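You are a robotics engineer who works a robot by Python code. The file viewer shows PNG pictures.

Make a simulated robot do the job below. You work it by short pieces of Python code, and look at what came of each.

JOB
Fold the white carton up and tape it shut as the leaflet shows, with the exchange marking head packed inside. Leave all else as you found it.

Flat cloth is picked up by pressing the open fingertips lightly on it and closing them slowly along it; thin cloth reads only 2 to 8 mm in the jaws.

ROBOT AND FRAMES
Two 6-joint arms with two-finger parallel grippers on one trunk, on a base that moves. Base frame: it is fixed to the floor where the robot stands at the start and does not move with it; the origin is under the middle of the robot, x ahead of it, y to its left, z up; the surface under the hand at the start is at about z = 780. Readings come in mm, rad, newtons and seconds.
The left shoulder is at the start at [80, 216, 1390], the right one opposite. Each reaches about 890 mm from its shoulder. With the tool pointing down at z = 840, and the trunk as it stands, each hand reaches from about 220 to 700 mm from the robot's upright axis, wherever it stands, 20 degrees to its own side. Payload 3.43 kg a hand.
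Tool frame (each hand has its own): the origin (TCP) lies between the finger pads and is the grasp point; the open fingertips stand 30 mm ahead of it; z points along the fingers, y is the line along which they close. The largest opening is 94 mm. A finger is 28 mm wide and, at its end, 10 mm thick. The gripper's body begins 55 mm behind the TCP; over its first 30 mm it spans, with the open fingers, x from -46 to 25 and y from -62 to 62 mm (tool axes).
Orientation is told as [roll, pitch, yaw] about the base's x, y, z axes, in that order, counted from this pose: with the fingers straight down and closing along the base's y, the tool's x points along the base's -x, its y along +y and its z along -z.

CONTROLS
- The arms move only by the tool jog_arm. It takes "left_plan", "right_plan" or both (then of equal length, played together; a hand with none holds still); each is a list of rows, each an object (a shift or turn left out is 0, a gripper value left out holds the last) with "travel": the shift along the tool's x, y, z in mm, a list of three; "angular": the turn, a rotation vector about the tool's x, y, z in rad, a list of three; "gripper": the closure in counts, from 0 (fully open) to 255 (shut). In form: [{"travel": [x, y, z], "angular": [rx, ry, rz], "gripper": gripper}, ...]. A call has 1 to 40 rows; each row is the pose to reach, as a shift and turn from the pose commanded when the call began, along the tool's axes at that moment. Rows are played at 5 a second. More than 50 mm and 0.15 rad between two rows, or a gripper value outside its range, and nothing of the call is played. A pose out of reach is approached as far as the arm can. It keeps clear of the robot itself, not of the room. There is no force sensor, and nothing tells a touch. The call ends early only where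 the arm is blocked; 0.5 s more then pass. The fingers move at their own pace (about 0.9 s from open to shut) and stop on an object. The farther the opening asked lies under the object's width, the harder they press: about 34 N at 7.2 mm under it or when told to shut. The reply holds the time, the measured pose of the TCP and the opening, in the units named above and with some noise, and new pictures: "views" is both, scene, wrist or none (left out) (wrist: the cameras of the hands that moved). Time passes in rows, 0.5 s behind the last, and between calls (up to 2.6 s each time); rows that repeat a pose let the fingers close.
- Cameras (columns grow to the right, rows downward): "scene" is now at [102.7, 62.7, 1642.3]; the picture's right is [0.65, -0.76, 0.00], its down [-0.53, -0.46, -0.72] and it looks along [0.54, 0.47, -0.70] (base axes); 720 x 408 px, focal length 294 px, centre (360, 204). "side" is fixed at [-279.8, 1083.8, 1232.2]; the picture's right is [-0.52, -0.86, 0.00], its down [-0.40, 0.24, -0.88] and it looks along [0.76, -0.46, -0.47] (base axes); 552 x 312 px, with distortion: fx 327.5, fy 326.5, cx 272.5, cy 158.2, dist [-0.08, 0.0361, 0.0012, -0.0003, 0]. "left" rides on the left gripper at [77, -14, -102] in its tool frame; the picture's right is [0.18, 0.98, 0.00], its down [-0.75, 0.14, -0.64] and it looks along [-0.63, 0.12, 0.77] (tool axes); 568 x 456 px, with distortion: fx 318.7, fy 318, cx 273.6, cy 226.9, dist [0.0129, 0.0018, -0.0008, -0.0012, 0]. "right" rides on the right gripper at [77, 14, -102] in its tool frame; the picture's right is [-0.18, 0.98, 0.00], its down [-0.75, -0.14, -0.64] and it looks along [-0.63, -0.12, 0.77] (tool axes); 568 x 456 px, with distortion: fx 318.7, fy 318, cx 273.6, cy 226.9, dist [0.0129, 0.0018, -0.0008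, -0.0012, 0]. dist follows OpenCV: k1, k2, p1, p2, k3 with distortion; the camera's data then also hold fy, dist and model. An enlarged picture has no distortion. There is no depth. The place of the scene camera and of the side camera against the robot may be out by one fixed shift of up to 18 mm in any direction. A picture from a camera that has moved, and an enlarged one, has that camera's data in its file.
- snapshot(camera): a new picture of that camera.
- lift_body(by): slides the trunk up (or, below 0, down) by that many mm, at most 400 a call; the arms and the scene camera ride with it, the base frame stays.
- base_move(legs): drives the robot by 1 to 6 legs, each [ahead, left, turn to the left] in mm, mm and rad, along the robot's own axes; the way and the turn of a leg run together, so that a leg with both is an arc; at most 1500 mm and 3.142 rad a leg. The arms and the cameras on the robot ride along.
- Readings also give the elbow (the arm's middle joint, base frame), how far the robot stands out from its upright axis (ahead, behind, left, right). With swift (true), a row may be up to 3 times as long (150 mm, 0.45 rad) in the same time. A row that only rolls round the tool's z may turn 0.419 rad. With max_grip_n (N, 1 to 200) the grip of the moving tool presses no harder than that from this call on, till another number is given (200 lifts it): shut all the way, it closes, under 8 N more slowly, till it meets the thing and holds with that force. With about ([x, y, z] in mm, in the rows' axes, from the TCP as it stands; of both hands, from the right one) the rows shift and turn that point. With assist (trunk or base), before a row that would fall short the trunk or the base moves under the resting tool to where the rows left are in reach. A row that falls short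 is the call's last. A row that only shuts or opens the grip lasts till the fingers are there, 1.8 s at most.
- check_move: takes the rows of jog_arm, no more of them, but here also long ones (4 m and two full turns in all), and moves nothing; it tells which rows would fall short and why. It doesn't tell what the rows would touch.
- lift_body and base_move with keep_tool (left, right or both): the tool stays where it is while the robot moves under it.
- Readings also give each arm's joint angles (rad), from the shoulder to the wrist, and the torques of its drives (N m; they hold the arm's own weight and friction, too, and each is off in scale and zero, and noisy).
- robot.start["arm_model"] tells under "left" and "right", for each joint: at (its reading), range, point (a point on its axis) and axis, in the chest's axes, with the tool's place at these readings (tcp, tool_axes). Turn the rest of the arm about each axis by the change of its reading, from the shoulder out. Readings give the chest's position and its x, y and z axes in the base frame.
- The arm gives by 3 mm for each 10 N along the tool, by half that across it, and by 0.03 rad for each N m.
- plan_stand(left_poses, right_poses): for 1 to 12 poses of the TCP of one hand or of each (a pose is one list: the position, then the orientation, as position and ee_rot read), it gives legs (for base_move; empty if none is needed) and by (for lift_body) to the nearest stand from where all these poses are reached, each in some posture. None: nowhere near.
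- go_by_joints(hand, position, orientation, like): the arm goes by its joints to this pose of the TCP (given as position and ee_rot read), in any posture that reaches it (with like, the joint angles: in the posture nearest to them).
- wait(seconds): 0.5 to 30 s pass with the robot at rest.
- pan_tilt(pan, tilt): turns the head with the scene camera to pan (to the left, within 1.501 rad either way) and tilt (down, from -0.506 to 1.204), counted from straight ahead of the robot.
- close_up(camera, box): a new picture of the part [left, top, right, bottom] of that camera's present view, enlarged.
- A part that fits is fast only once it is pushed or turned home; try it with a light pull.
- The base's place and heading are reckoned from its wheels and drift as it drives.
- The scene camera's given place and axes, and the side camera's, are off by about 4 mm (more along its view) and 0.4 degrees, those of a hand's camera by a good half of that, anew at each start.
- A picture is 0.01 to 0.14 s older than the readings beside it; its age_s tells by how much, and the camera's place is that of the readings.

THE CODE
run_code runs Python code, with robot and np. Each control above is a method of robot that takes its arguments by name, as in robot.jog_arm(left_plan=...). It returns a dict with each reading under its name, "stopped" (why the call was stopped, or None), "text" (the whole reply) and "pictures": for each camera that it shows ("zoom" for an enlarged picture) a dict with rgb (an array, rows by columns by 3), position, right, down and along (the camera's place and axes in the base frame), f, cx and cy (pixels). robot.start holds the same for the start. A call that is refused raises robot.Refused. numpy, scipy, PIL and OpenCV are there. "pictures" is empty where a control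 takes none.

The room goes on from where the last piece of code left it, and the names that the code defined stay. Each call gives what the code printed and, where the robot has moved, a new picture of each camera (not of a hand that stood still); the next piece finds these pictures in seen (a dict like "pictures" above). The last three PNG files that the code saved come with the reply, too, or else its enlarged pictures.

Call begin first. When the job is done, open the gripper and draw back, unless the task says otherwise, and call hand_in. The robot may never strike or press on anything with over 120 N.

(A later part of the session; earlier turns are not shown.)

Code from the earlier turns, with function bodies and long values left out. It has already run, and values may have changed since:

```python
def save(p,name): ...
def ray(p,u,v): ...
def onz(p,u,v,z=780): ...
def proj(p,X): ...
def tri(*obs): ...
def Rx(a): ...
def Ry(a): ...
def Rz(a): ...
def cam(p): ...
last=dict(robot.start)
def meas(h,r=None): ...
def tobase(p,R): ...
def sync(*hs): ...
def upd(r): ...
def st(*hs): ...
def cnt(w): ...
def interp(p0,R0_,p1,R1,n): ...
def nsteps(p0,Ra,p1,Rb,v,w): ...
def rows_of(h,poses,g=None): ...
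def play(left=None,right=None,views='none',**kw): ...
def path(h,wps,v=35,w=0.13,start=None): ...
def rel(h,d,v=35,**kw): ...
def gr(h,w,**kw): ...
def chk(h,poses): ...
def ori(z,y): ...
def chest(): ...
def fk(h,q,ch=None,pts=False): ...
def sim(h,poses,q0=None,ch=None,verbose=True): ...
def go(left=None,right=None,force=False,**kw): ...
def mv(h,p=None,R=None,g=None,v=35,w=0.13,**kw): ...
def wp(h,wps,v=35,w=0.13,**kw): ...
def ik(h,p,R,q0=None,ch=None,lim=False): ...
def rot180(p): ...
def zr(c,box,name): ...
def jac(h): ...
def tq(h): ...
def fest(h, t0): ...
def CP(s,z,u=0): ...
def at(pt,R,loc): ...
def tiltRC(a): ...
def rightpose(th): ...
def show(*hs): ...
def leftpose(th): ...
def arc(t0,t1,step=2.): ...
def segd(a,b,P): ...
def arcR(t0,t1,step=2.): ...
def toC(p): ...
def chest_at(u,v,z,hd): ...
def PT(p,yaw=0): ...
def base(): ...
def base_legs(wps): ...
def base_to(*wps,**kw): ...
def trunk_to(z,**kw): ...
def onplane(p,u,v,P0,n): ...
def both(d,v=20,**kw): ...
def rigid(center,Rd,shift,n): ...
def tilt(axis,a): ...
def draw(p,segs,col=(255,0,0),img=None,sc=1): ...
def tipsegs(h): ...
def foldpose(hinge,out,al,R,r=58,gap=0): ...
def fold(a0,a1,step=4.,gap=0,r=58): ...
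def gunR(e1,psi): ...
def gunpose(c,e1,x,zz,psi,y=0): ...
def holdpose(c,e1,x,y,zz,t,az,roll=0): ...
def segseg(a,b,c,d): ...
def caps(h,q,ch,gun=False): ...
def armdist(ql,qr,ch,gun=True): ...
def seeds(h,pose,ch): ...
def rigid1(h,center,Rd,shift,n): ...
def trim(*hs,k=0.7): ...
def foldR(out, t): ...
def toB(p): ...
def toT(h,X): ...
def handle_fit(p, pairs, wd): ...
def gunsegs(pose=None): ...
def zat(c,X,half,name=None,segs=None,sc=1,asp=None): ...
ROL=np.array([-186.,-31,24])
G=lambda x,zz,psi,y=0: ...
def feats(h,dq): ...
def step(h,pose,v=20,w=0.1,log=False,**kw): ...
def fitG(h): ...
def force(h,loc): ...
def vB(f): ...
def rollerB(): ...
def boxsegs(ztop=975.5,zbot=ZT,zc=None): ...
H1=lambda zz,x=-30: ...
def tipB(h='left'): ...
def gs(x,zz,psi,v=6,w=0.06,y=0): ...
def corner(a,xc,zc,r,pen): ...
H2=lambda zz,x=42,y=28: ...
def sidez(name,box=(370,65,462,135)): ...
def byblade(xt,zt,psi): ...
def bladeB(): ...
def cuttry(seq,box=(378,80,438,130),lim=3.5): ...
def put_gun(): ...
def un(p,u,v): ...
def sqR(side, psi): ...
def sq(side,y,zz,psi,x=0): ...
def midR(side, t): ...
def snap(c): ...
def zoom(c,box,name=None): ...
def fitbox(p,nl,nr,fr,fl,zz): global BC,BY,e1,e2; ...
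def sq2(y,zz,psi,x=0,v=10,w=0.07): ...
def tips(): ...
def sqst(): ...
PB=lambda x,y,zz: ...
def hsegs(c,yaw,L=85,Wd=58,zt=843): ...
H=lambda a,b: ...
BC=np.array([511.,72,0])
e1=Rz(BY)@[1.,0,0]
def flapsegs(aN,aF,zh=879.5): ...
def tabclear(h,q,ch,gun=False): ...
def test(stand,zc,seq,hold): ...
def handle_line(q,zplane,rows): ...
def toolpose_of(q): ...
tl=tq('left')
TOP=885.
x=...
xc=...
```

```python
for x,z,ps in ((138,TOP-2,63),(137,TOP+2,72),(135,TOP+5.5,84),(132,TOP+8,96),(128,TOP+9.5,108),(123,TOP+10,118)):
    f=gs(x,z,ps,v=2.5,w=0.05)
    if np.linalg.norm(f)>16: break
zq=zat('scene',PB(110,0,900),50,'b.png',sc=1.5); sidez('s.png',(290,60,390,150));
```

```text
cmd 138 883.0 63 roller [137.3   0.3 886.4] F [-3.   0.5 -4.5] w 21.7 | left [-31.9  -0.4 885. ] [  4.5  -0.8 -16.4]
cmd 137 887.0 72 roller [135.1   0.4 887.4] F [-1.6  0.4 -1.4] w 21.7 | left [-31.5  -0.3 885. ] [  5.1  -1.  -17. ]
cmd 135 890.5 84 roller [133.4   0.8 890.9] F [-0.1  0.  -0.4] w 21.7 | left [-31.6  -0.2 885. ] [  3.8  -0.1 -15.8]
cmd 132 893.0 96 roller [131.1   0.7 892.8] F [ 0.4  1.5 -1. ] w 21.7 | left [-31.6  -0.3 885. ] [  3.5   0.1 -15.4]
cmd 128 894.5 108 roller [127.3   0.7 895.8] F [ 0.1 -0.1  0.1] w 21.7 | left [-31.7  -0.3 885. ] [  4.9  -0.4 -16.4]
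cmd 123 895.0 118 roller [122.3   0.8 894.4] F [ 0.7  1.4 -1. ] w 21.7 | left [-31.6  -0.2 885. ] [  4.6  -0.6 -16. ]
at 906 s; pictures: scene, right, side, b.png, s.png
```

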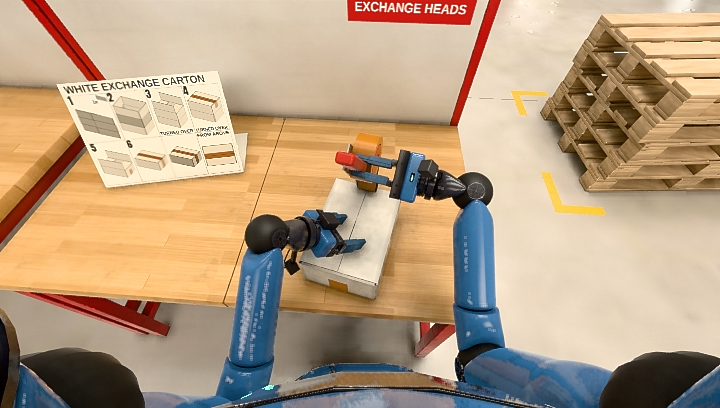

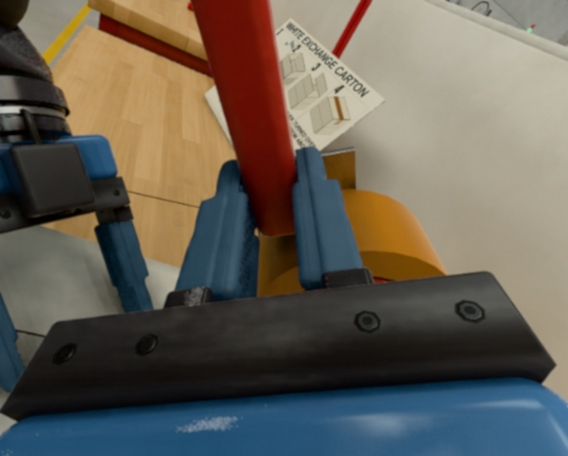

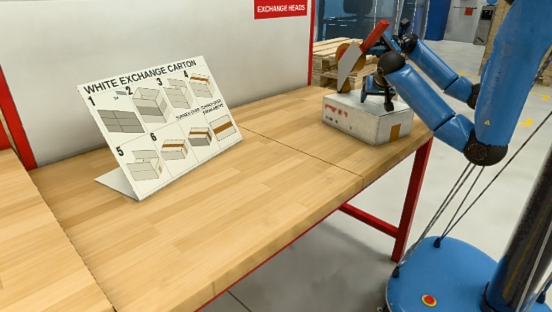

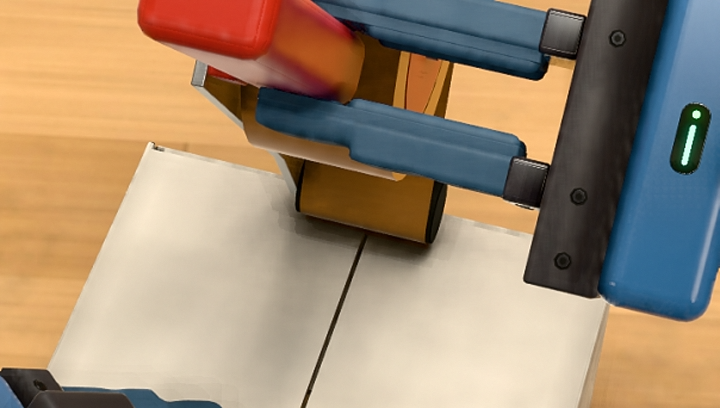

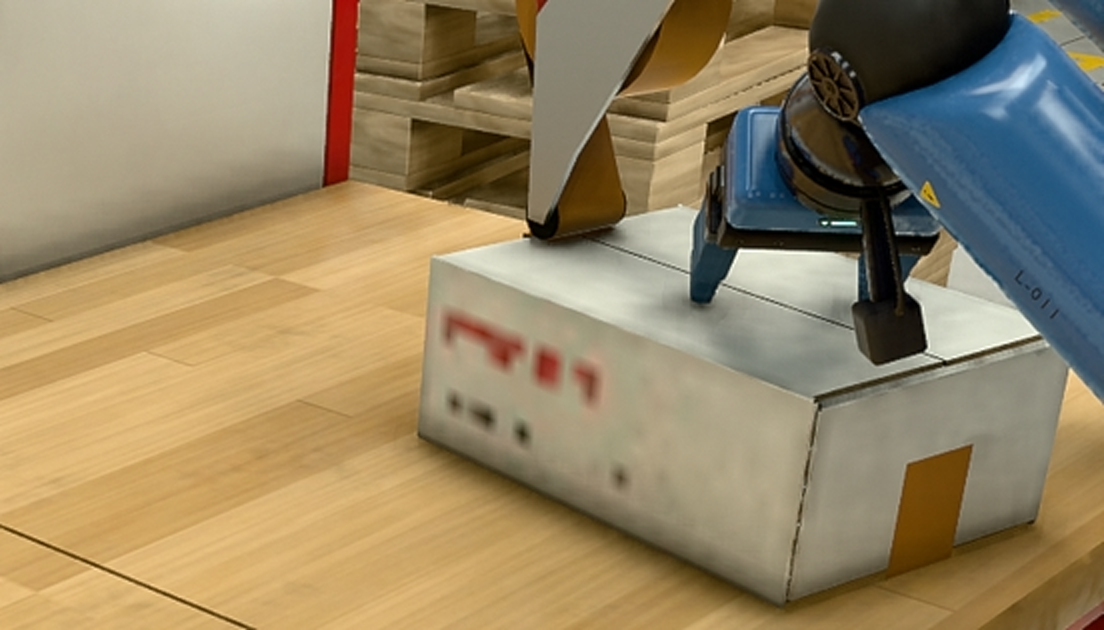

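```python
z=894.
for i in range(7):
    f=gs(123,z,118,v=2)
    if f[2]<-5.5: break
    z-=1
zc=z; print('zc',zc)
for x,dz in ((127,0),(130,-0.5),(132.5,-2),(130,-0.5),(126,0),(121,0)):
    f=gs(x,zc+dz,118,v=2)
```

```text
cmd 123 894.0 118 roller [122.7   0.7 894.8] F [ 0.5  0.9 -0.6] w 21.7 | left [-31.6  -0.2 885. ] [  5.   -0.9 -16.5]
cmd 123 893.0 118 roller [122.5   0.4 894. ] F [ 0.1  0.6 -1.1] w 21.7 | left [-31.7  -0.3 885. ] [  5.6  -1.1 -16.9]
cmd 123 892.0 118 roller [122.7   0.4 893.9] F [ 0.4  0.1 -1.8] w 21.7 | left [-31.7  -0.3 885. ] [  5.2  -0.9 -16.8]
cmd 123 891.0 118 roller [122.8   2.4 893.7] F [-0.2 -0.3 -4. ] w 21.7 | left [-31.9  -0.3 885. ] [  3.4  -0.5 -15.7]
cmd 123 890.0 118 roller [123.1   0.6 894.9] F [ 1.6  1.7 -8.1] w 21.7 | left [-33.6   1.1 885.1] [  4.4  -0.3 -15.9]
zc 890.0
cmd 127 890.0 118 roller [128.1   1.6 893.1] F [ 1.8  1.3 -7.8] w 21.7 | left [-33.7   1.1 885.1] [  3.7  -0.8 -15.2]
cmd 130 889.5 118 roller [132.8  -0.6 893.9] F [ 0.4  1.4 -7.3] w 21.7 | left [-33.6   1.1 885.1] [  4.1   0.2 -15.6]
cmd 132.5 888.0 118 roller [137.   -0.5 891.6] F [-2.1  0.7 -5.8] w 21.7 | left [-33.2   1.1 885.1] [  4.3  -0.5 -16. ]
cmd 130 889.5 118 roller [134.8  -0.1 892. ] F [-2.8  0.5 -4.8] w 21.7 | left [-33.1   1.1 885.1] [  4.1  -0.2 -16. ]
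cmd 126 890.0 118 roller [127.6   1.2 895.5] F [-0.9 -0.1 -6.8] w 21.7 | left [-33.5   1.2 885.1] [  4.3  -0.9 -15.4]
cmd 121 890.0 118 roller [122.2  -1.1 893.9] F [-0.7  0.3 -7.5] w 21.7 | left [-33.5   1.2 885.1] [  4.4  -0.2 -15.7]
at 914 s; pictures: scene, right, side
```

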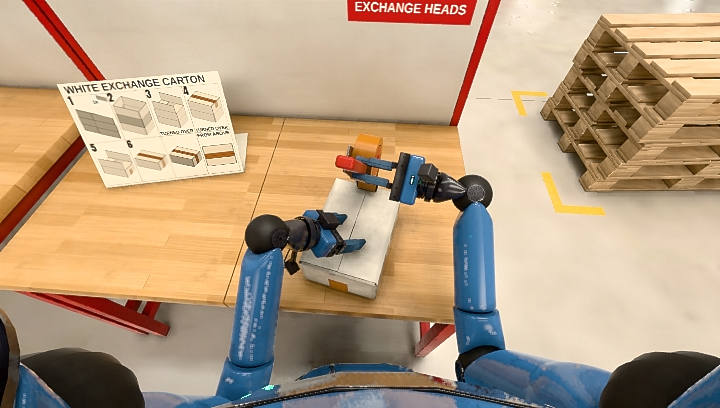

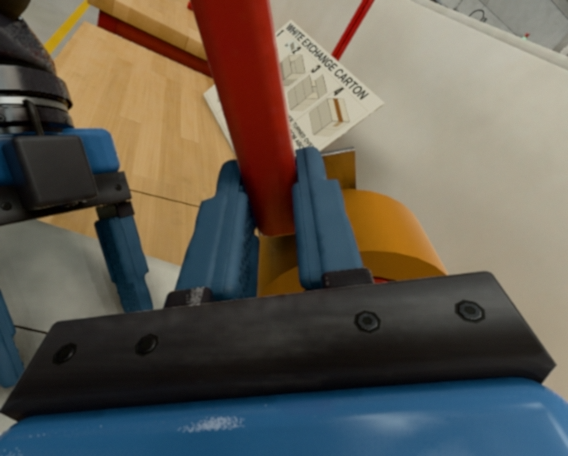

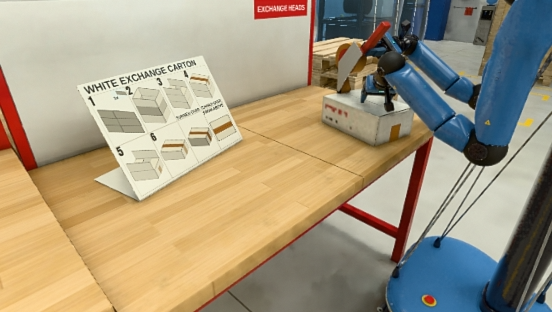

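```python
for x,ps in ((113,117),(104,116),(95,115),(86,113),(77,112),(68,110),(59,109),(51,108)):
    f=gs(x,round(zc,1),ps,v=3)
    zc+=np.clip((-f[2]-7.0)*0.3,-1.0,1.0)
zq=zat('scene',PB(40,0,900),100,'b.png',segs=boxsegs(884),sc=1.5); sidez('s.png',(290,60,420,150));
```

```text
cmd 113 890.0 117 roller [114.2   0.1 892.6] F [-0.6  0.4 -6.9] w 21.7 | left [-33.6   1.1 885.1] [  4.9  -0.9 -15.7]
cmd 104 890.0 116 roller [106.5   1.7 893.3] F [-0.8 -0.  -6.7] w 21.7 | left [-33.5   1.1 885.1] [  3.9  -0.4 -15.2]
cmd 95 889.9 115 roller [ 97.5   1.2 893.9] F [-0.6 -0.3 -6.6] w 21.7 | left [-33.5   1.1 885.1] [  3.9  -0.5 -15.4]
cmd 86 889.8 113 roller [ 89.    2.7 892.7] F [-0.3  0.7 -7.1] w 21.7 | left [-33.5   1.1 885.1] [  5.1  -0.8 -16.1]
cmd 77 889.8 112 roller [ 78.4   2.6 894.4] F [-0.5  0.3 -7.7] w 21.7 | left [-33.5   1.1 885.1] [  3.8  -0.3 -14.9]
cmd 68 890.0 110 roller [ 70.7   1.7 893.8] F [-0.2  1.4 -6.6] w 21.7 | left [-33.5   1.1 885.1] [  5.8  -0.9 -16.3]
cmd 59 889.9 109 roller [ 60.5   0.3 894.8] F [-0.5 -0.  -5.5] w 21.7 | left [-33.5   1.2 885.1] [  4.   -0.5 -15.1]
cmd 51 889.5 108 roller [ 53.6   1.1 893.5] F [-0.8 -0.  -6.6] w 21.7 | left [-33.5   1.1 885.1] [  5.1  -1.  -16. ]
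at 920 s; pictures: scene, right, side, b.png, s.png
```

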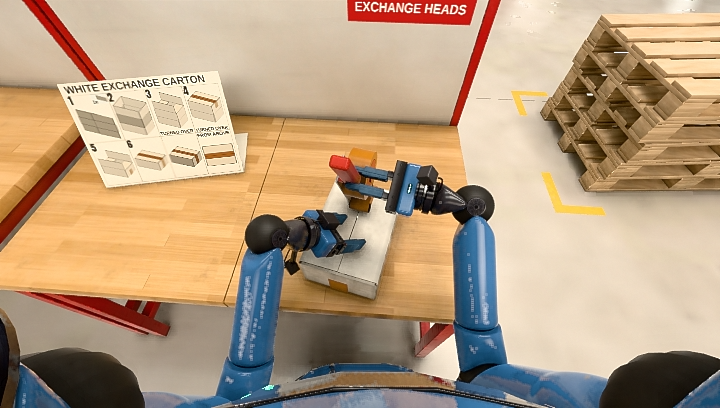

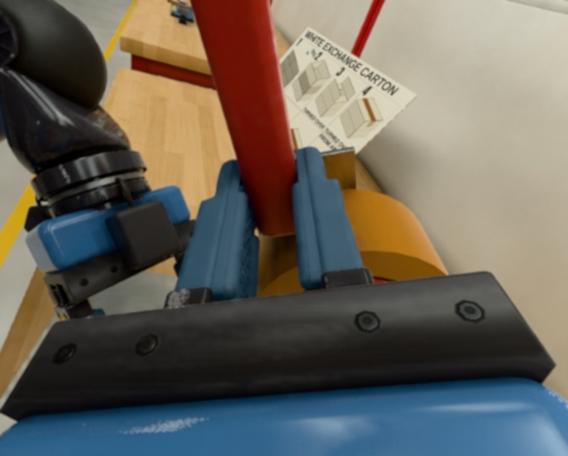

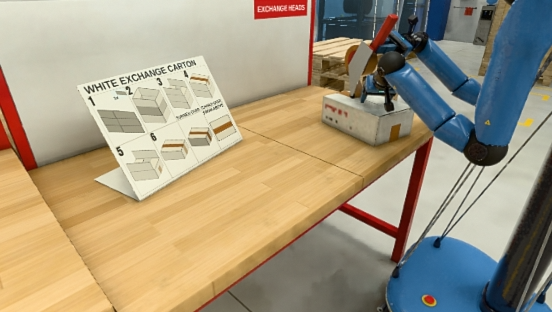

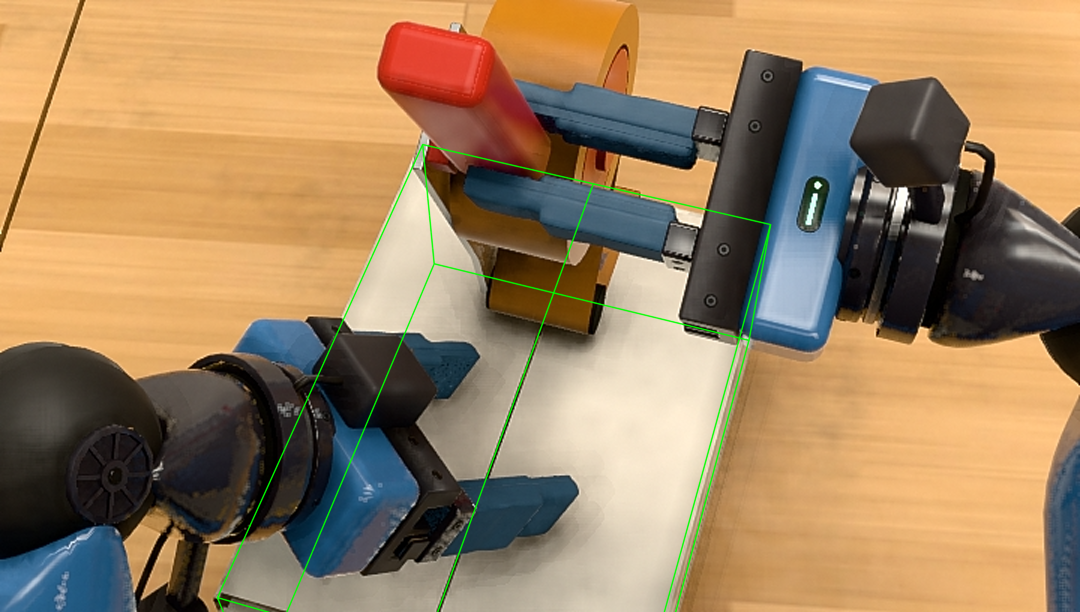

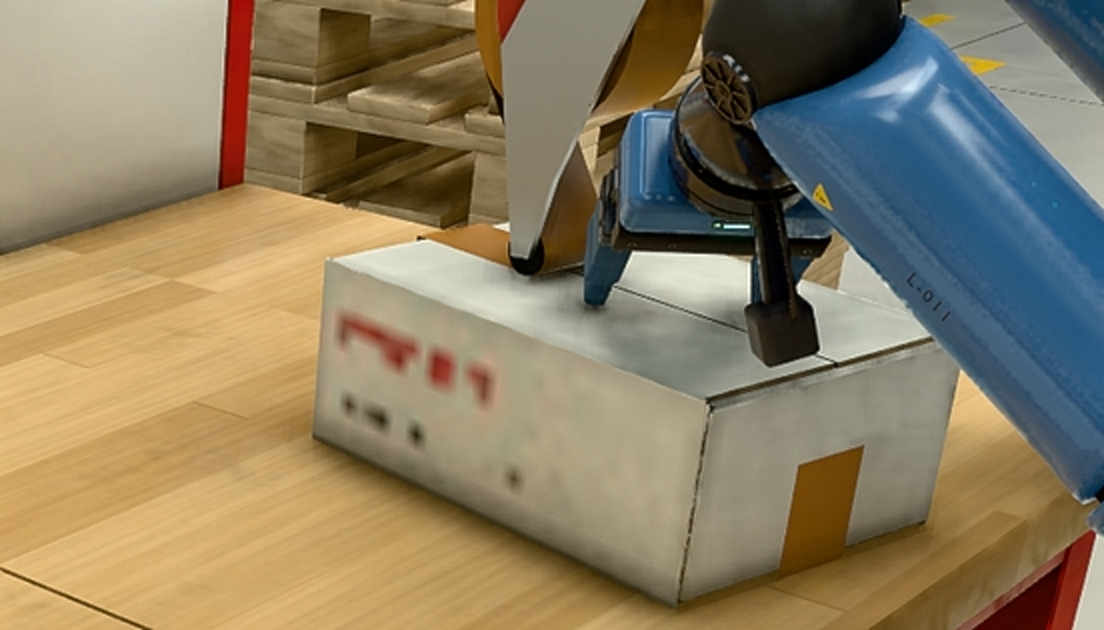

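```python
mv('left',*H1(886),v=3); mv('left',*H1(902),v=6); print(tipB(),vB(fest('left',tl)),vB(force('right',ROL)))
pl=path('left',[H1(902,-90)],v=12); sim('left',pl); go(left=pl)
mv('left',*H1(895,-90),v=4); tl=tq('left')
for z in (889,885,882,880):
    mv('left',*H1(z,-90),v=4); f=vB(fest('left',tl)); print(z,tipB(),f)
    if f[2]<-11: break
print(armdist(last['left_joint angles'],last['right_joint angles'],chest()))
for x in (42,33,24,15,6,-3,-12):
    f=gs(x,round(zc,1),108,v=3)
    zc+=np.clip((-f[2]-7.0)*0.3,-1.0,1.0)
print(armdist(last['left_joint angles'],last['right_joint angles'],chest()))
zq=zat('scene',PB(0,0,900),100,'b.png',segs=boxsegs(884),sc=1.5); sidez('s.png',(290,60,420,150));
```

```text
[-30.4  -1.  902.3] [-1.3  0.1  0.8] [ 0.4  1.3 -8.8]
left sim: n 5 margin 0.10 at (4, 3) err 0.000 jump 0.04 elbow zmin 905 q_end [-0.12, -0.26, 0.0, 2.47, 0.6, -1.58, -0.66]
889 [-90.1  -0.9 888.8] [-0.4  0.2  0.2]
885 [-91.2  -0.8 885.9] [ 0.4  0.4 -3.4]
882 [-90.7  -0.7 885.7] [  3.1   0.7 -11. ]
89.87536793888358
cmd 42 889.3 108 roller [ 44.3   1.7 893.3] F [-0.8 -0.  -6.7] w 21.7 | left [-90.8  -0.7 885.6] [ 2.8 -0.1 -9.4]
cmd 33 889.3 108 roller [ 35.4   0.9 894.4] F [-0.8 -0.1 -6.7] w 21.7 | left [-90.9  -0.8 885.6] [ 4.4 -1.1 -9.8]
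cmd 24 889.2 108 roller [ 26.6   2.6 893.5] F [-0.8  0.2 -7.2] w 21.7 | left [-90.9  -0.8 885.6] [  4.   -0.9 -10.3]
cmd 15 889.2 108 roller [ 16.9   1.  892.9] F [-0.9 -0.5 -6.9] w 21.7 | left [-90.9  -0.8 885.6] [  4.1  -0.7 -10.3]
cmd 6 889.2 108 roller [  9.5   0.9 893.5] F [-0.8 -0.3 -6.6] w 21.7 | left [-90.9  -0.8 885.6] [  3.9  -0.8 -10.3]
cmd -3 889.1 108 roller [ -1.1   1.6 893.1] F [-1.  -0.5 -6.4] w 21.7 | left [-90.9  -0.8 885.6] [ 3.2 -0.6 -9.9]
cmd -12 888.9 108 roller [ -9.6   1.5 893.3] F [-0.6  0.2 -7.6] w 21.7 | left [-90.9  -0.8 885.6] [ 3.5 -0.5 -9.6]
28.038608767155964
at 933 s; pictures: scene, right, left, side, b.png, s.png
```

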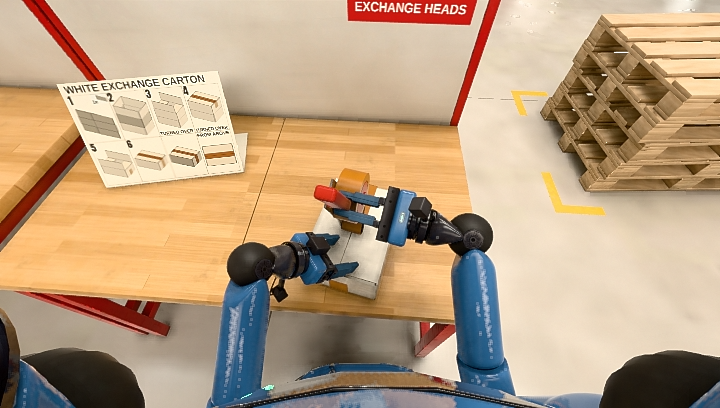

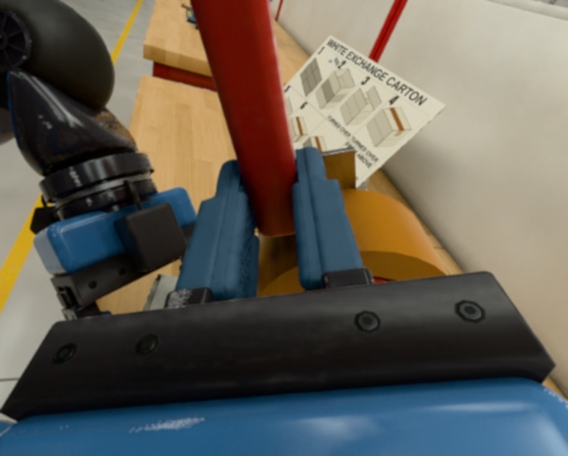

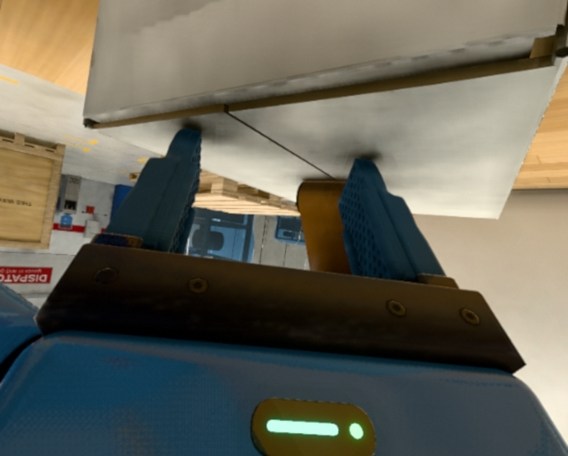

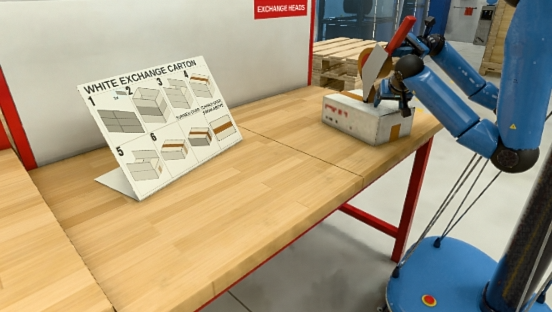

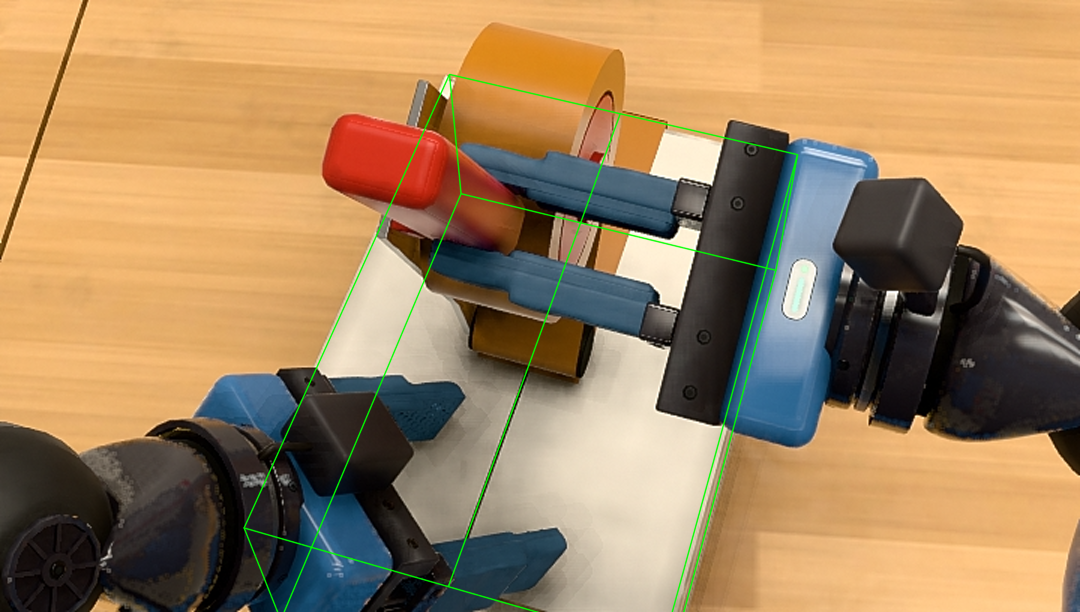

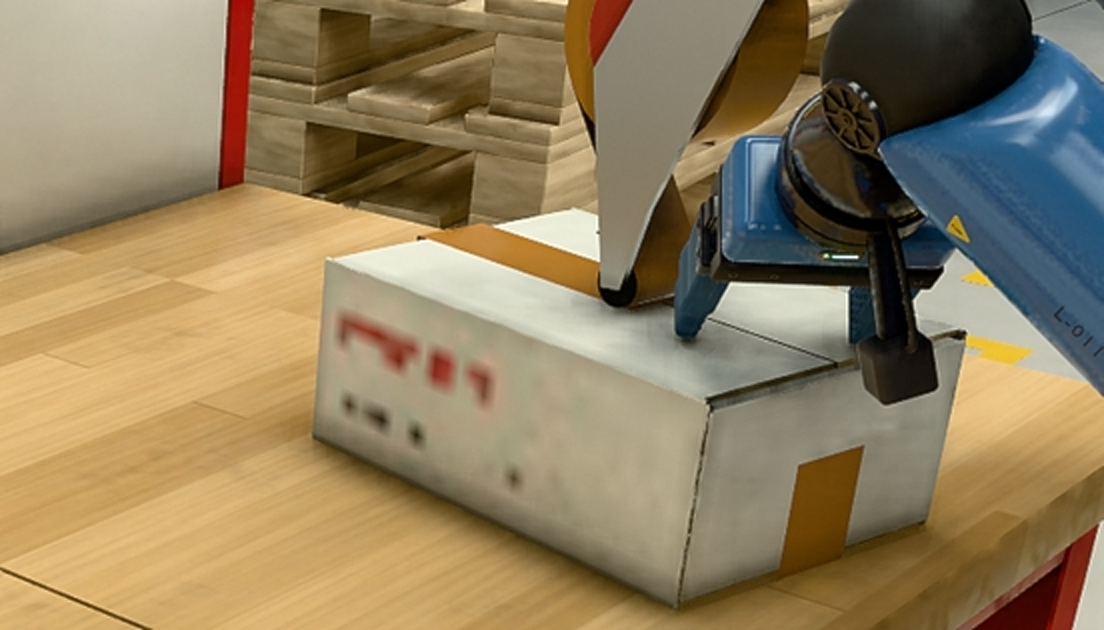

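```python
mv('left',*H1(886,-90),v=3); mv('left',*H1(905,-90),v=6)
LP=holdpose(BC,e1,-30,125,935,47,60)
pl=path('left',[holdpose(BC,e1,-90,70,925,48,45),LP],v=15,w=0.08); m,ql=sim('left',pl); print([round(armdist(q,last['right_joint angles'],chest())) for q in ql])
b,_=base(); S2=(b[0]-160,b[1]+60,0)
for ch in (chest_at(b[0],b[1],1323,0),chest_at(S2[0],S2[1],1323,0)):
    print(ik('left',*LP,ql[-1],ch)[2].min().round(2),ik('right',*G(-12,900,108),None,ch)[2].min().round(2))
go(left=pl)
gs(-12,899,108,v=3)
trunk_to(1323,keep_tool='both'); print(rollerB(),tipB())
base_to(S2,keep_tool='both'); print(rollerB(),tipB())
zq=zat('scene',PB(0,0,885),90,'b.png',segs=boxsegs(884)+gunsegs(),sc=1.5); sidez('s.png',(290,60,420,150));
```

```text
left sim: n 11 margin -0.04 at (10, 5) err 0.000 jump 0.07 elbow zmin 905 q_end [0.26, 0.22, 0.0, 2.07, 0.97, -2.05, -1.01]
[28, 33, 40, 49, 56, 55, 55, 57, 61, 65, 71]
0.06 0.31
0.31 0.66
left sim: n 11 margin -0.04 at (10, 5) err 0.000 jump 0.07 elbow zmin 905 q_end [0.26, 0.22, 0.0, 2.07, 0.97, -2.05, -1.01]
Traceback (most recent call last):
  File "code174", line 7, in <module>
    go(left=pl)
    ~~^^^^^^^^^
  File "code8", line 9, in go
    sim(h,ps); raise RuntimeError('not reachable '+h)
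               ^^^^^^^^^^^^^^^^^^^^^^^^^^^^^^^^^^^^^^
RuntimeError: not reachable left
at 935 s; pictures: scene, left, side
```

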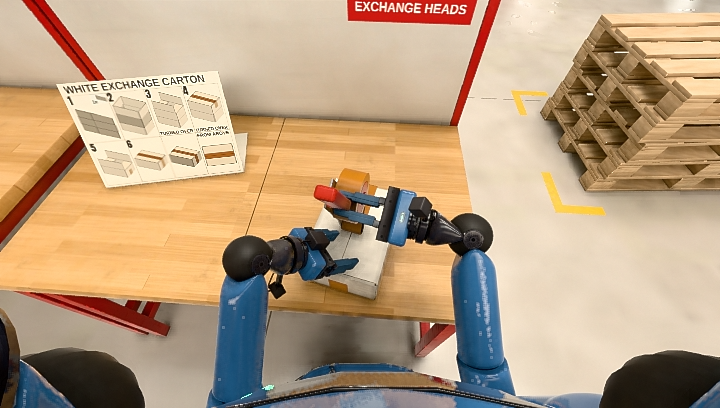

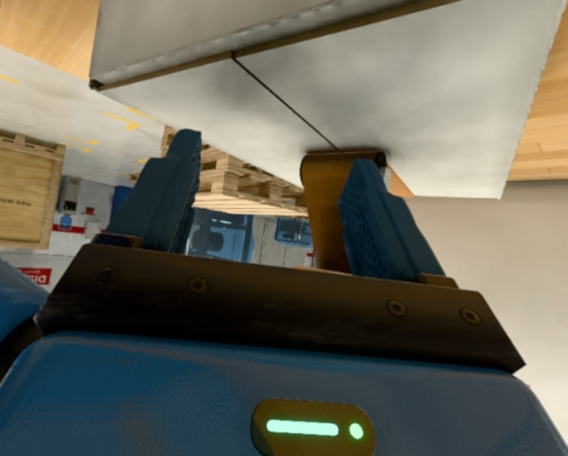

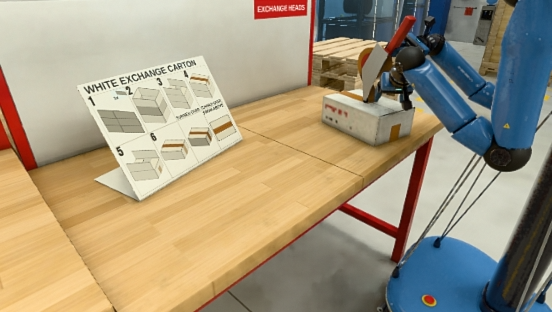

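```python
LP0=holdpose(BC,e1,-90,70,922,48,45)
mv('left',*LP0,v=15,w=0.08)
gs(-12,900,108,v=3)
trunk_to(1323,keep_tool='both'); print(rollerB(),tipB())
base_to(S2,keep_tool='both'); print(rollerB(),tipB())
mv('left',*LP,v=15,w=0.08)
zq=zat('scene',PB(0,0,885),90,'b.png',segs=boxsegs(884)+gunsegs(),sc=1.5); sidez('s.png',(290,60,420,150));
```

```text
cmd -12 900 108 roller [-13.7  -0.7 900.4] F [0.1 0.1 0.1] w 21.7 | left [-90.6  70.3 922.2] [ 5.7 -0.1 -1.3]
[-13.7   0.9 898.6] [-88.7  69.7 920.7]
base (array([-117.9,  107.5,    0. ]), np.float64(-0.2864788975654119))
[ -9.6  -0.4 899.7] [-86.   69.5 920.4]
at 946 s; pictures: scene, right, left, side, b.png, s.png
```

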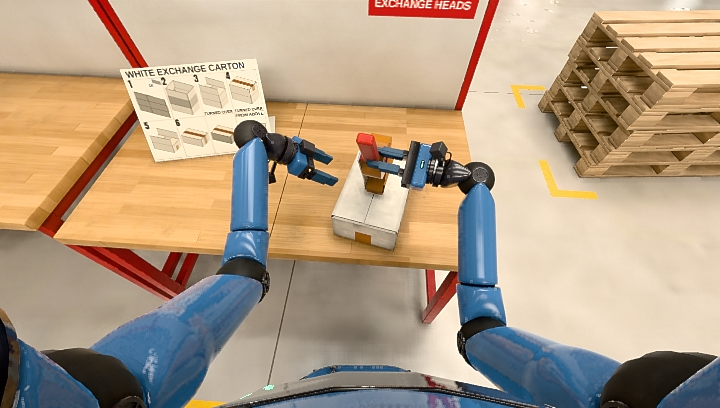

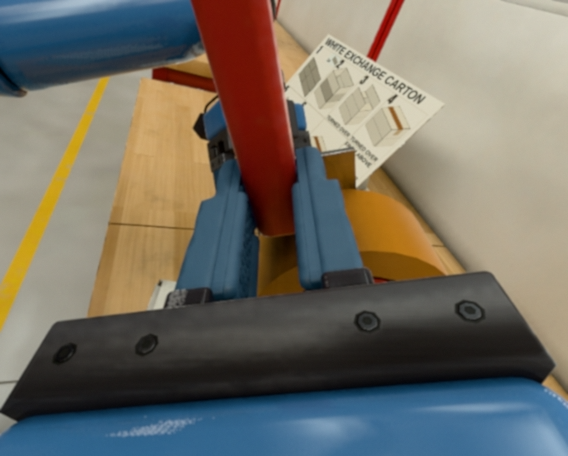

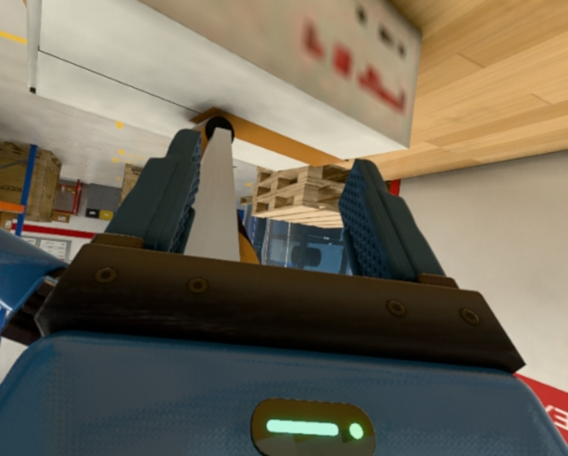

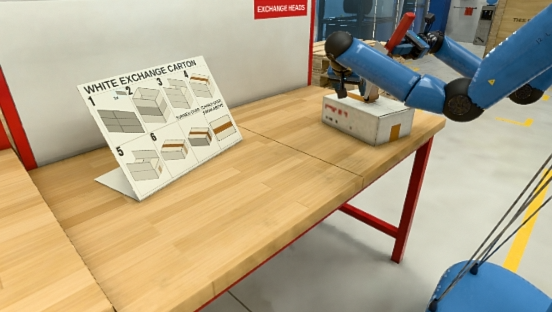

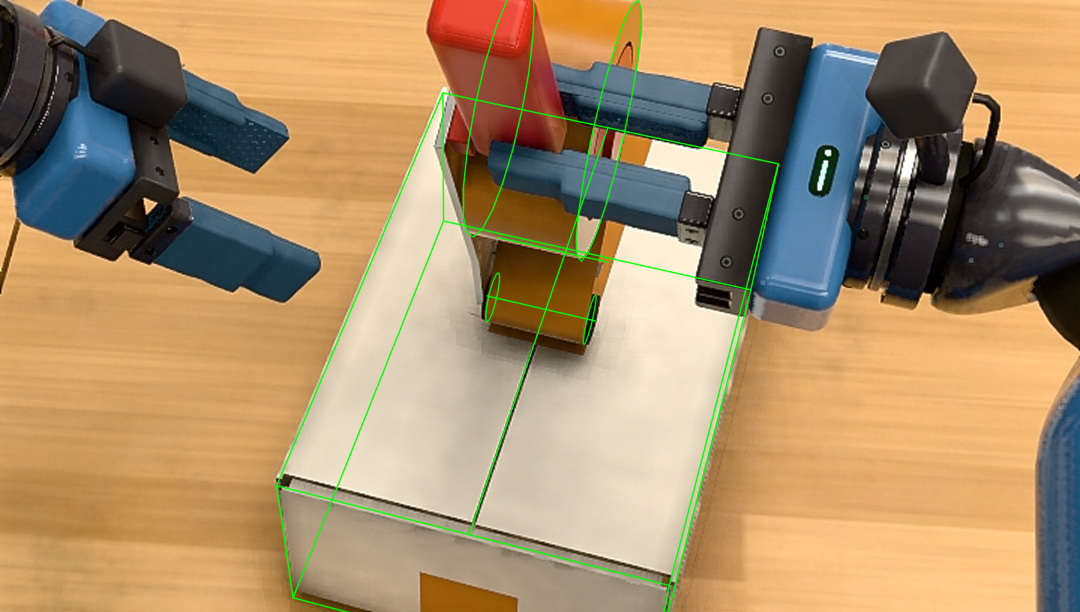

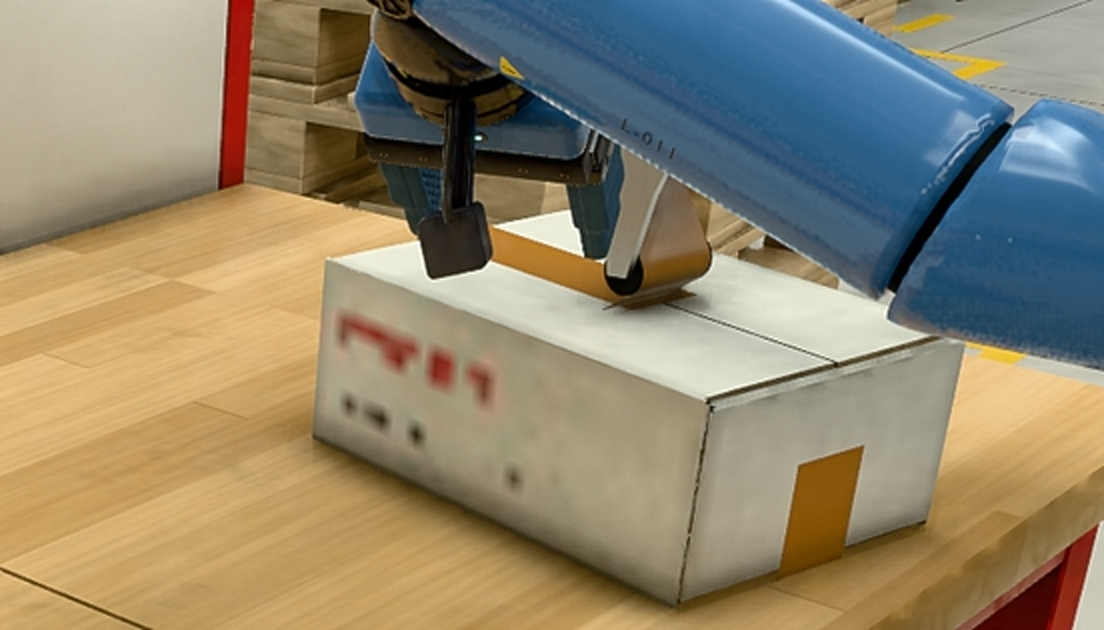

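```python
z=897.
for i in range(9):
    f=gs(-10,z,108,v=2)
    if f[2]<-6: break
    z-=1.5 if f[2]>-2 else 1
zc=z
for x,ps in ((-19,110),(-28,112),(-37,114),(-46,116),(-55,118),(-64,120),(-73,122)):
    f=gs(x,round(zc,1),ps,v=3)
    zc+=np.clip((-f[2]-7.0)*0.3,-1.0,1.0)
pl=path('left',[holdpose(BC,e1,42,100,925,47,68),H2(905)],v=15,w=0.08); m,ql=sim('left',pl); print([round(armdist(q,last['right_joint angles'],chest())) for q in ql])
zq=zat('scene',PB(0,0,885),90,'b.png',segs=boxsegs(884),sc=1.5);
```

```text
cmd -10 897.0 108 roller [-10.4  -0.8 896.8] F [ 0.4  0.8 -0.6] w 21.7 | left [-29.4 125.2 936.7] [12.2  1.7  7. ]
cmd -10 895.5 108 roller [-10.7  -0.3 896.3] F [ 0.4  1.3 -1. ] w 21.7 | left [-29.4 125.2 936.7] [12.2  2.   6.9]
cmd -10 894.0 108 roller [-10.1  -0.3 894.1] F [ 0.3  0.3 -0.4] w 21.7 | left [-29.4 125.2 936.7] [11.5  1.7  7.4]
cmd -10 892.5 108 roller [ -9.2   0.5 894.8] F [ 0.7  1.4 -2.9] w 21.7 | left [-29.5 125.2 936.7] [11.5  2.2  7.6]
cmd -10 891.5 108 roller [ -8.4   0.7 894.7] F [ 0.5  0.5 -3.7] w 21.7 | left [-29.7 125.1 937. ] [12.5  1.7  6.8]
cmd -10 890.5 108 roller [ -9.2  -0.4 894.8] F [ 1.1  1.1 -7.7] w 21.7 | left [-31.3 126.6 938. ] [12.5  1.5  6.8]
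cmd -19 890.5 110 roller [-16.2   0.9 893.6] F [ 1.   1.3 -8.7] w 21.7 | left [-31.2 126.7 938. ] [12.1  1.9  7.1]
cmd -28 891.0 112 roller [-24.6   2.4 894.1] F [-0.2 -0.  -5.1] w 21.7 | left [-30.9 126.8 937.9] [11.9  1.9  7. ]
cmd -37 890.4 114 roller [-35.    1.2 895.2] F [-0.4 -0.2 -6. ] w 21.7 | left [-31.1 126.6 937.9] [11.5  2.   7.7]
cmd -46 890.1 116 roller [-42.4   0.4 894.2] F [-0.4  0.5 -6.4] w 21.7 | left [-31.1 126.6 938. ] [11.7  1.8  7.2]
cmd -55 890.0 118 roller [-51.4   0.9 895.1] F [-0.4  0.7 -7.6] w 21.7 | left [-31.3 126.6 938.1] [12.   1.6  7. ]
cmd -64 890.2 120 roller [-62.   -0.1 894.1] F [-1.  -0.6 -6.6] w 21.7 | left [-31.2 126.6 938. ] [12.3  2.2  6.9]
cmd -73 890.0 122 roller [-68.4   0.1 895.6] F [ 1.3  2.6 -8.8] w 21.7 | left [-31.3 126.7 938. ] [11.7  1.8  7.6]
left sim: n 11 margin 0.32 at (0, 5) err 0.000 jump 0.11 elbow zmin 1033 q_end [-0.12, 0.73, 0.0, 0.95, 0.8, -1.49, -1.34]
[71, 70, 70, 71, 73, 77, 64, 52, 41, 30, 20]
at 960 s; pictures: scene, right, side, b.png
```

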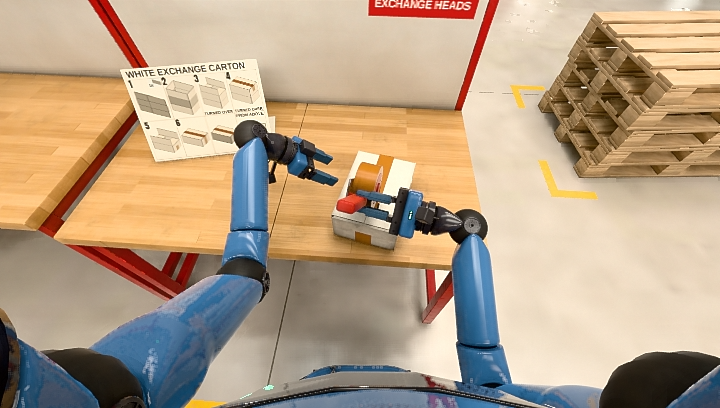

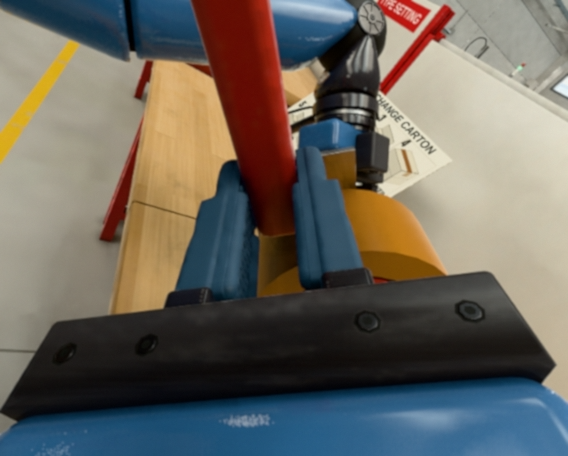

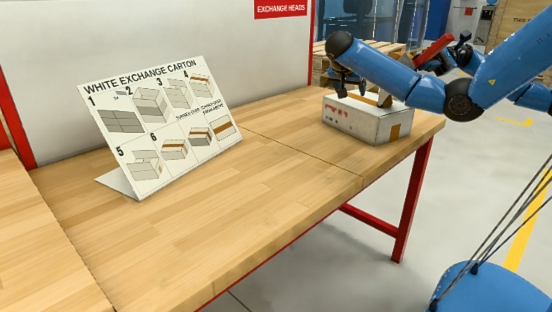

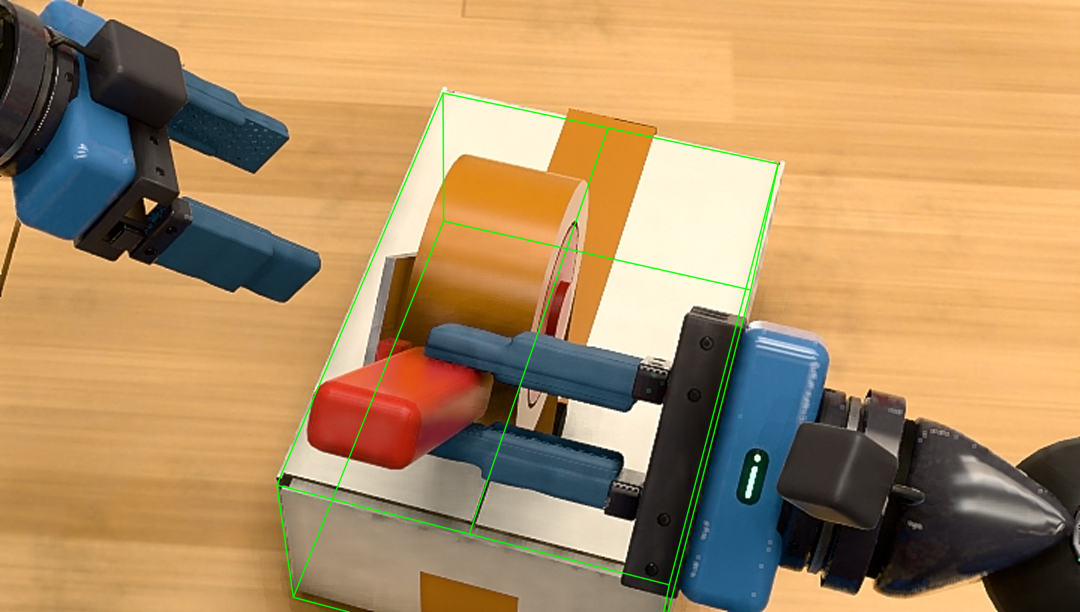

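```python
go(left=pl); mv('left',*H2(895),v=4); tl=tq('left')
for z in (889,885,882,880,878,876):
    mv('left',*H2(z),v=4); f=vB(fest('left',tl)); print(z,tipB(),f)
    if f[2]<-16: break
for x,ps in ((-82,124),(-91,127),(-100,130),(-109,133),(-117,135),(-124,137)):
    f=gs(x,round(zc,1),ps,v=3)
    zc+=np.clip((-f[2]-7.0)*0.3,-1.0,1.0)
zq=zat('scene',PB(-40,0,885),90,'b.png',segs=boxsegs(884),sc=1.5); sidez('s.png',(310,60,440,150));
```

```text
889 [ 42.1  28.6 891.2] [-0.6  0.1  0.4]
885 [ 41.7  29.4 887.4] [-1.1  0.1  0.3]
882 [ 41.5  29.  886.6] [ 1.4  0.3 -3.3]
880 [ 41.5  29.  886.5] [ 2.6  0.3 -6.8]
878 [ 41.7  28.9 886.3] [  3.6   0.6 -10.1]
876 [ 42.7  28.3 885.7] [  4.9   0.4 -13.7]
cmd -82 890.6 124 roller [-80.7  -0.6 894.6] F [-0.2  0.1 -5. ] w 21.7 | left [ 42.9  28.6 885.7] [  4.1  -0.3 -13. ]
cmd -91 890.0 127 roller [-89.3   0.3 895.1] F [-1.  -0.4 -5.8] w 21.7 | left [ 42.8  28.6 885.7] [  3.3  -0.2 -12.4]
cmd -100 889.6 130 roller [-97.3   1.6 894.4] F [-0.9 -0.3 -6.7] w 21.7 | left [ 42.8  28.6 885.7] [  4.4  -0.5 -13. ]
cmd -109 889.6 133 roller [-106.8   -0.4  894.6] F [-1.  -1.  -4.9] w 21.7 | left [ 42.8  28.6 885.7] [  3.5  -0.1 -12.6]
cmd -117 888.9 135 roller [-115.2    0.3  895.3] F [-0.8 -0.4 -5.7] w 21.7 | left [ 42.8  28.6 885.7] [  4.3  -0.3 -13. ]
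cmd -124 888.5 137 roller [-122.2   -0.2  895.5] F [ 1.1 -0.1 -7.6] w 21.7 | left [ 42.5  28.6 885.7] [  4.3  -0.4 -12.9]
at 976 s; pictures: scene, right, left, side, b.png, s.png
```

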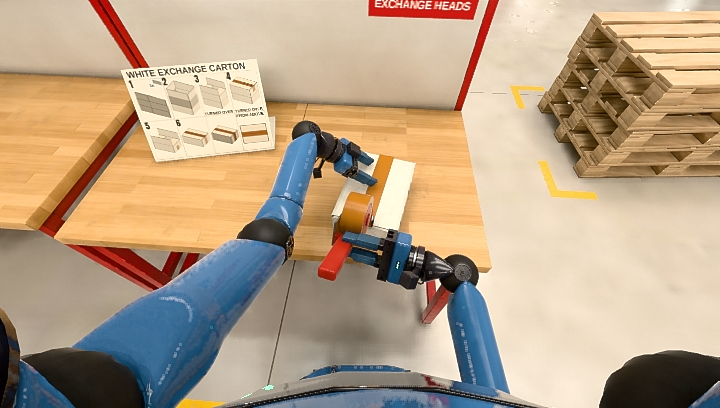

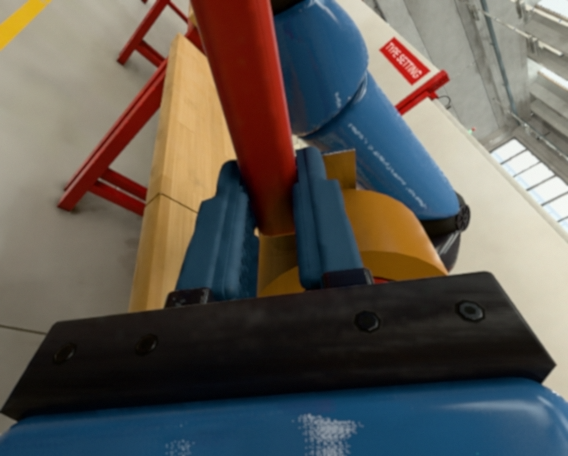

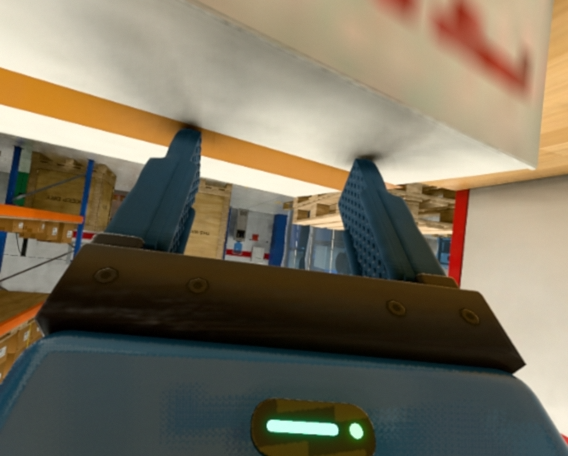

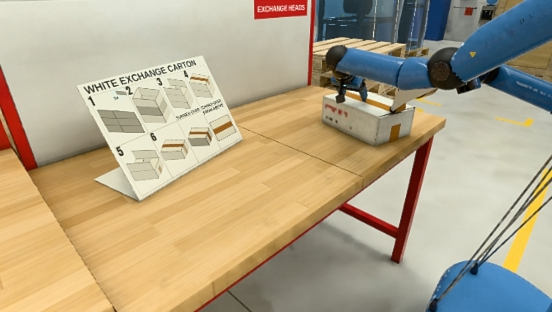

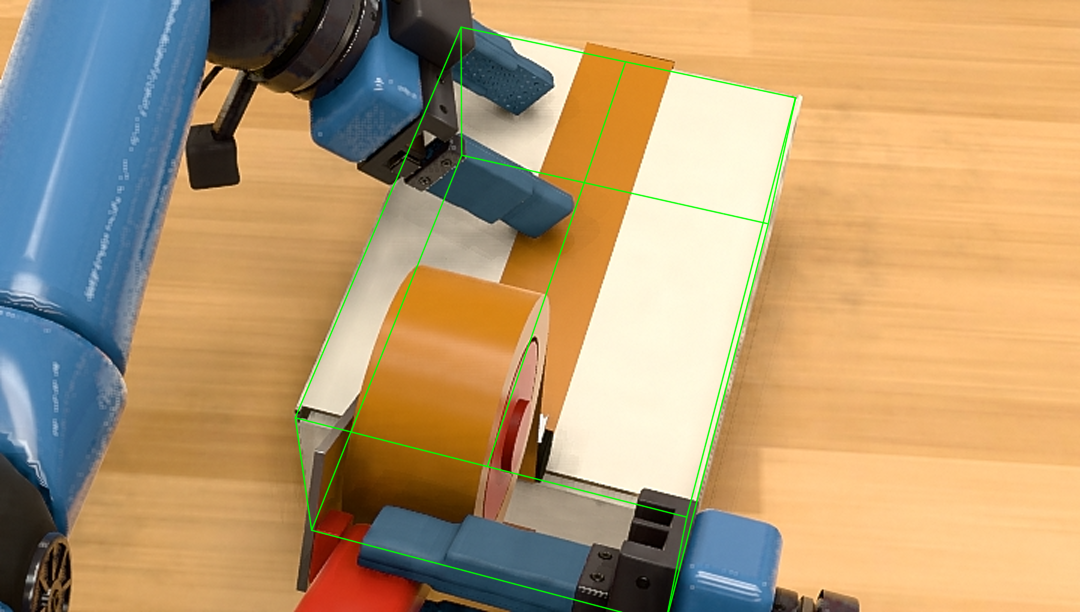

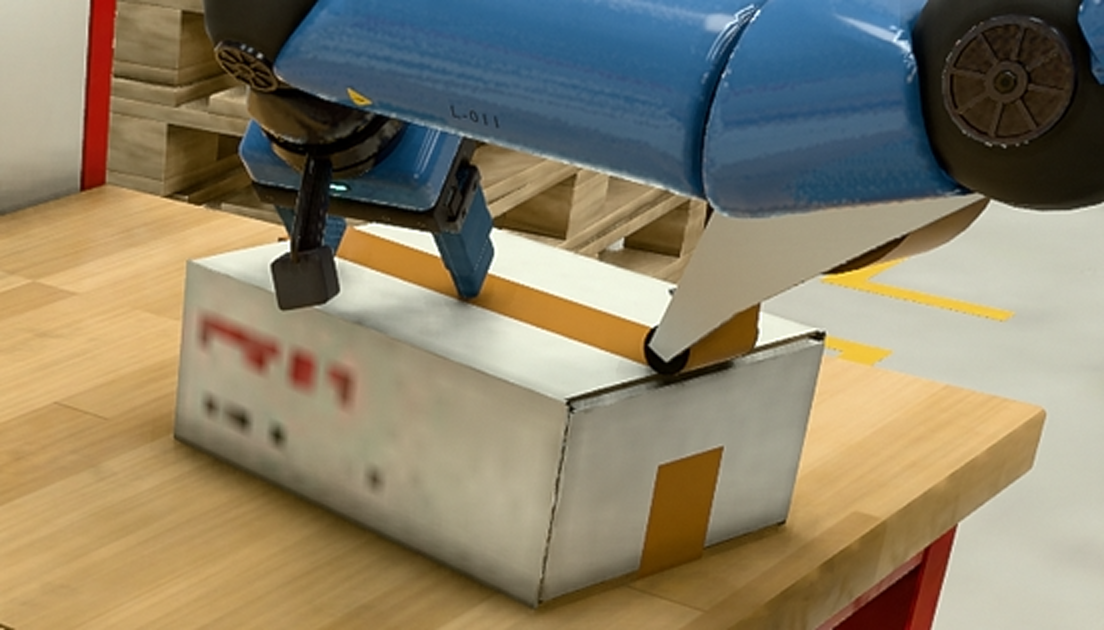

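```python
mv('left',*H2(873.5),v=2); print(vB(fest('left',tl)))
for x,z,ps in ((-129,888.3,140),(-133,886.5,144),(-136,883.5,148),(-138,879.5,151),(-138.8,875,153)):
    f=gs(x,z,ps,v=2.5,w=0.05)
    if np.linalg.norm(f)>13: break
sidez('s.png',(340,70,440,150));
```

```text
[  4.9  -0.  -18.2]
cmd -129 888.3 140 roller [-131.1   -0.   889.7] F [ 2.4 -0.8 -2.9] w 21.7 | left [ 42.4  28.4 885.6] [  6.7  -0.1 -18.7]
cmd -133 886.5 144 roller [-134.     1.1  888.4] F [ 0.5 -0.4 -1.4] w 21.7 | left [ 42.8  28.4 885.6] [  6.3  -0.6 -18.5]
cmd -136 883.5 148 roller [-138.2    0.2  883.7] F [ 4.2  0.6 -1.7] w 21.7 | left [ 42.4  28.4 885.7] [  6.1  -0.6 -17.9]
cmd -138 879.5 151 roller [-138.9    1.8  879.4] F [2.3 0.2 0.3] w 21.7 | left [ 42.8  28.4 885.6] [  7.   -0.7 -19.2]
cmd -138.8 875 153 roller [-138.2    2.   877. ] F [ 1.9 -0.3 -0.2] w 21.7 | left [ 42.8  28.4 885.6] [  6.2  -0.4 -18.7]
at 986 s; pictures: scene, right, side, s.png
```

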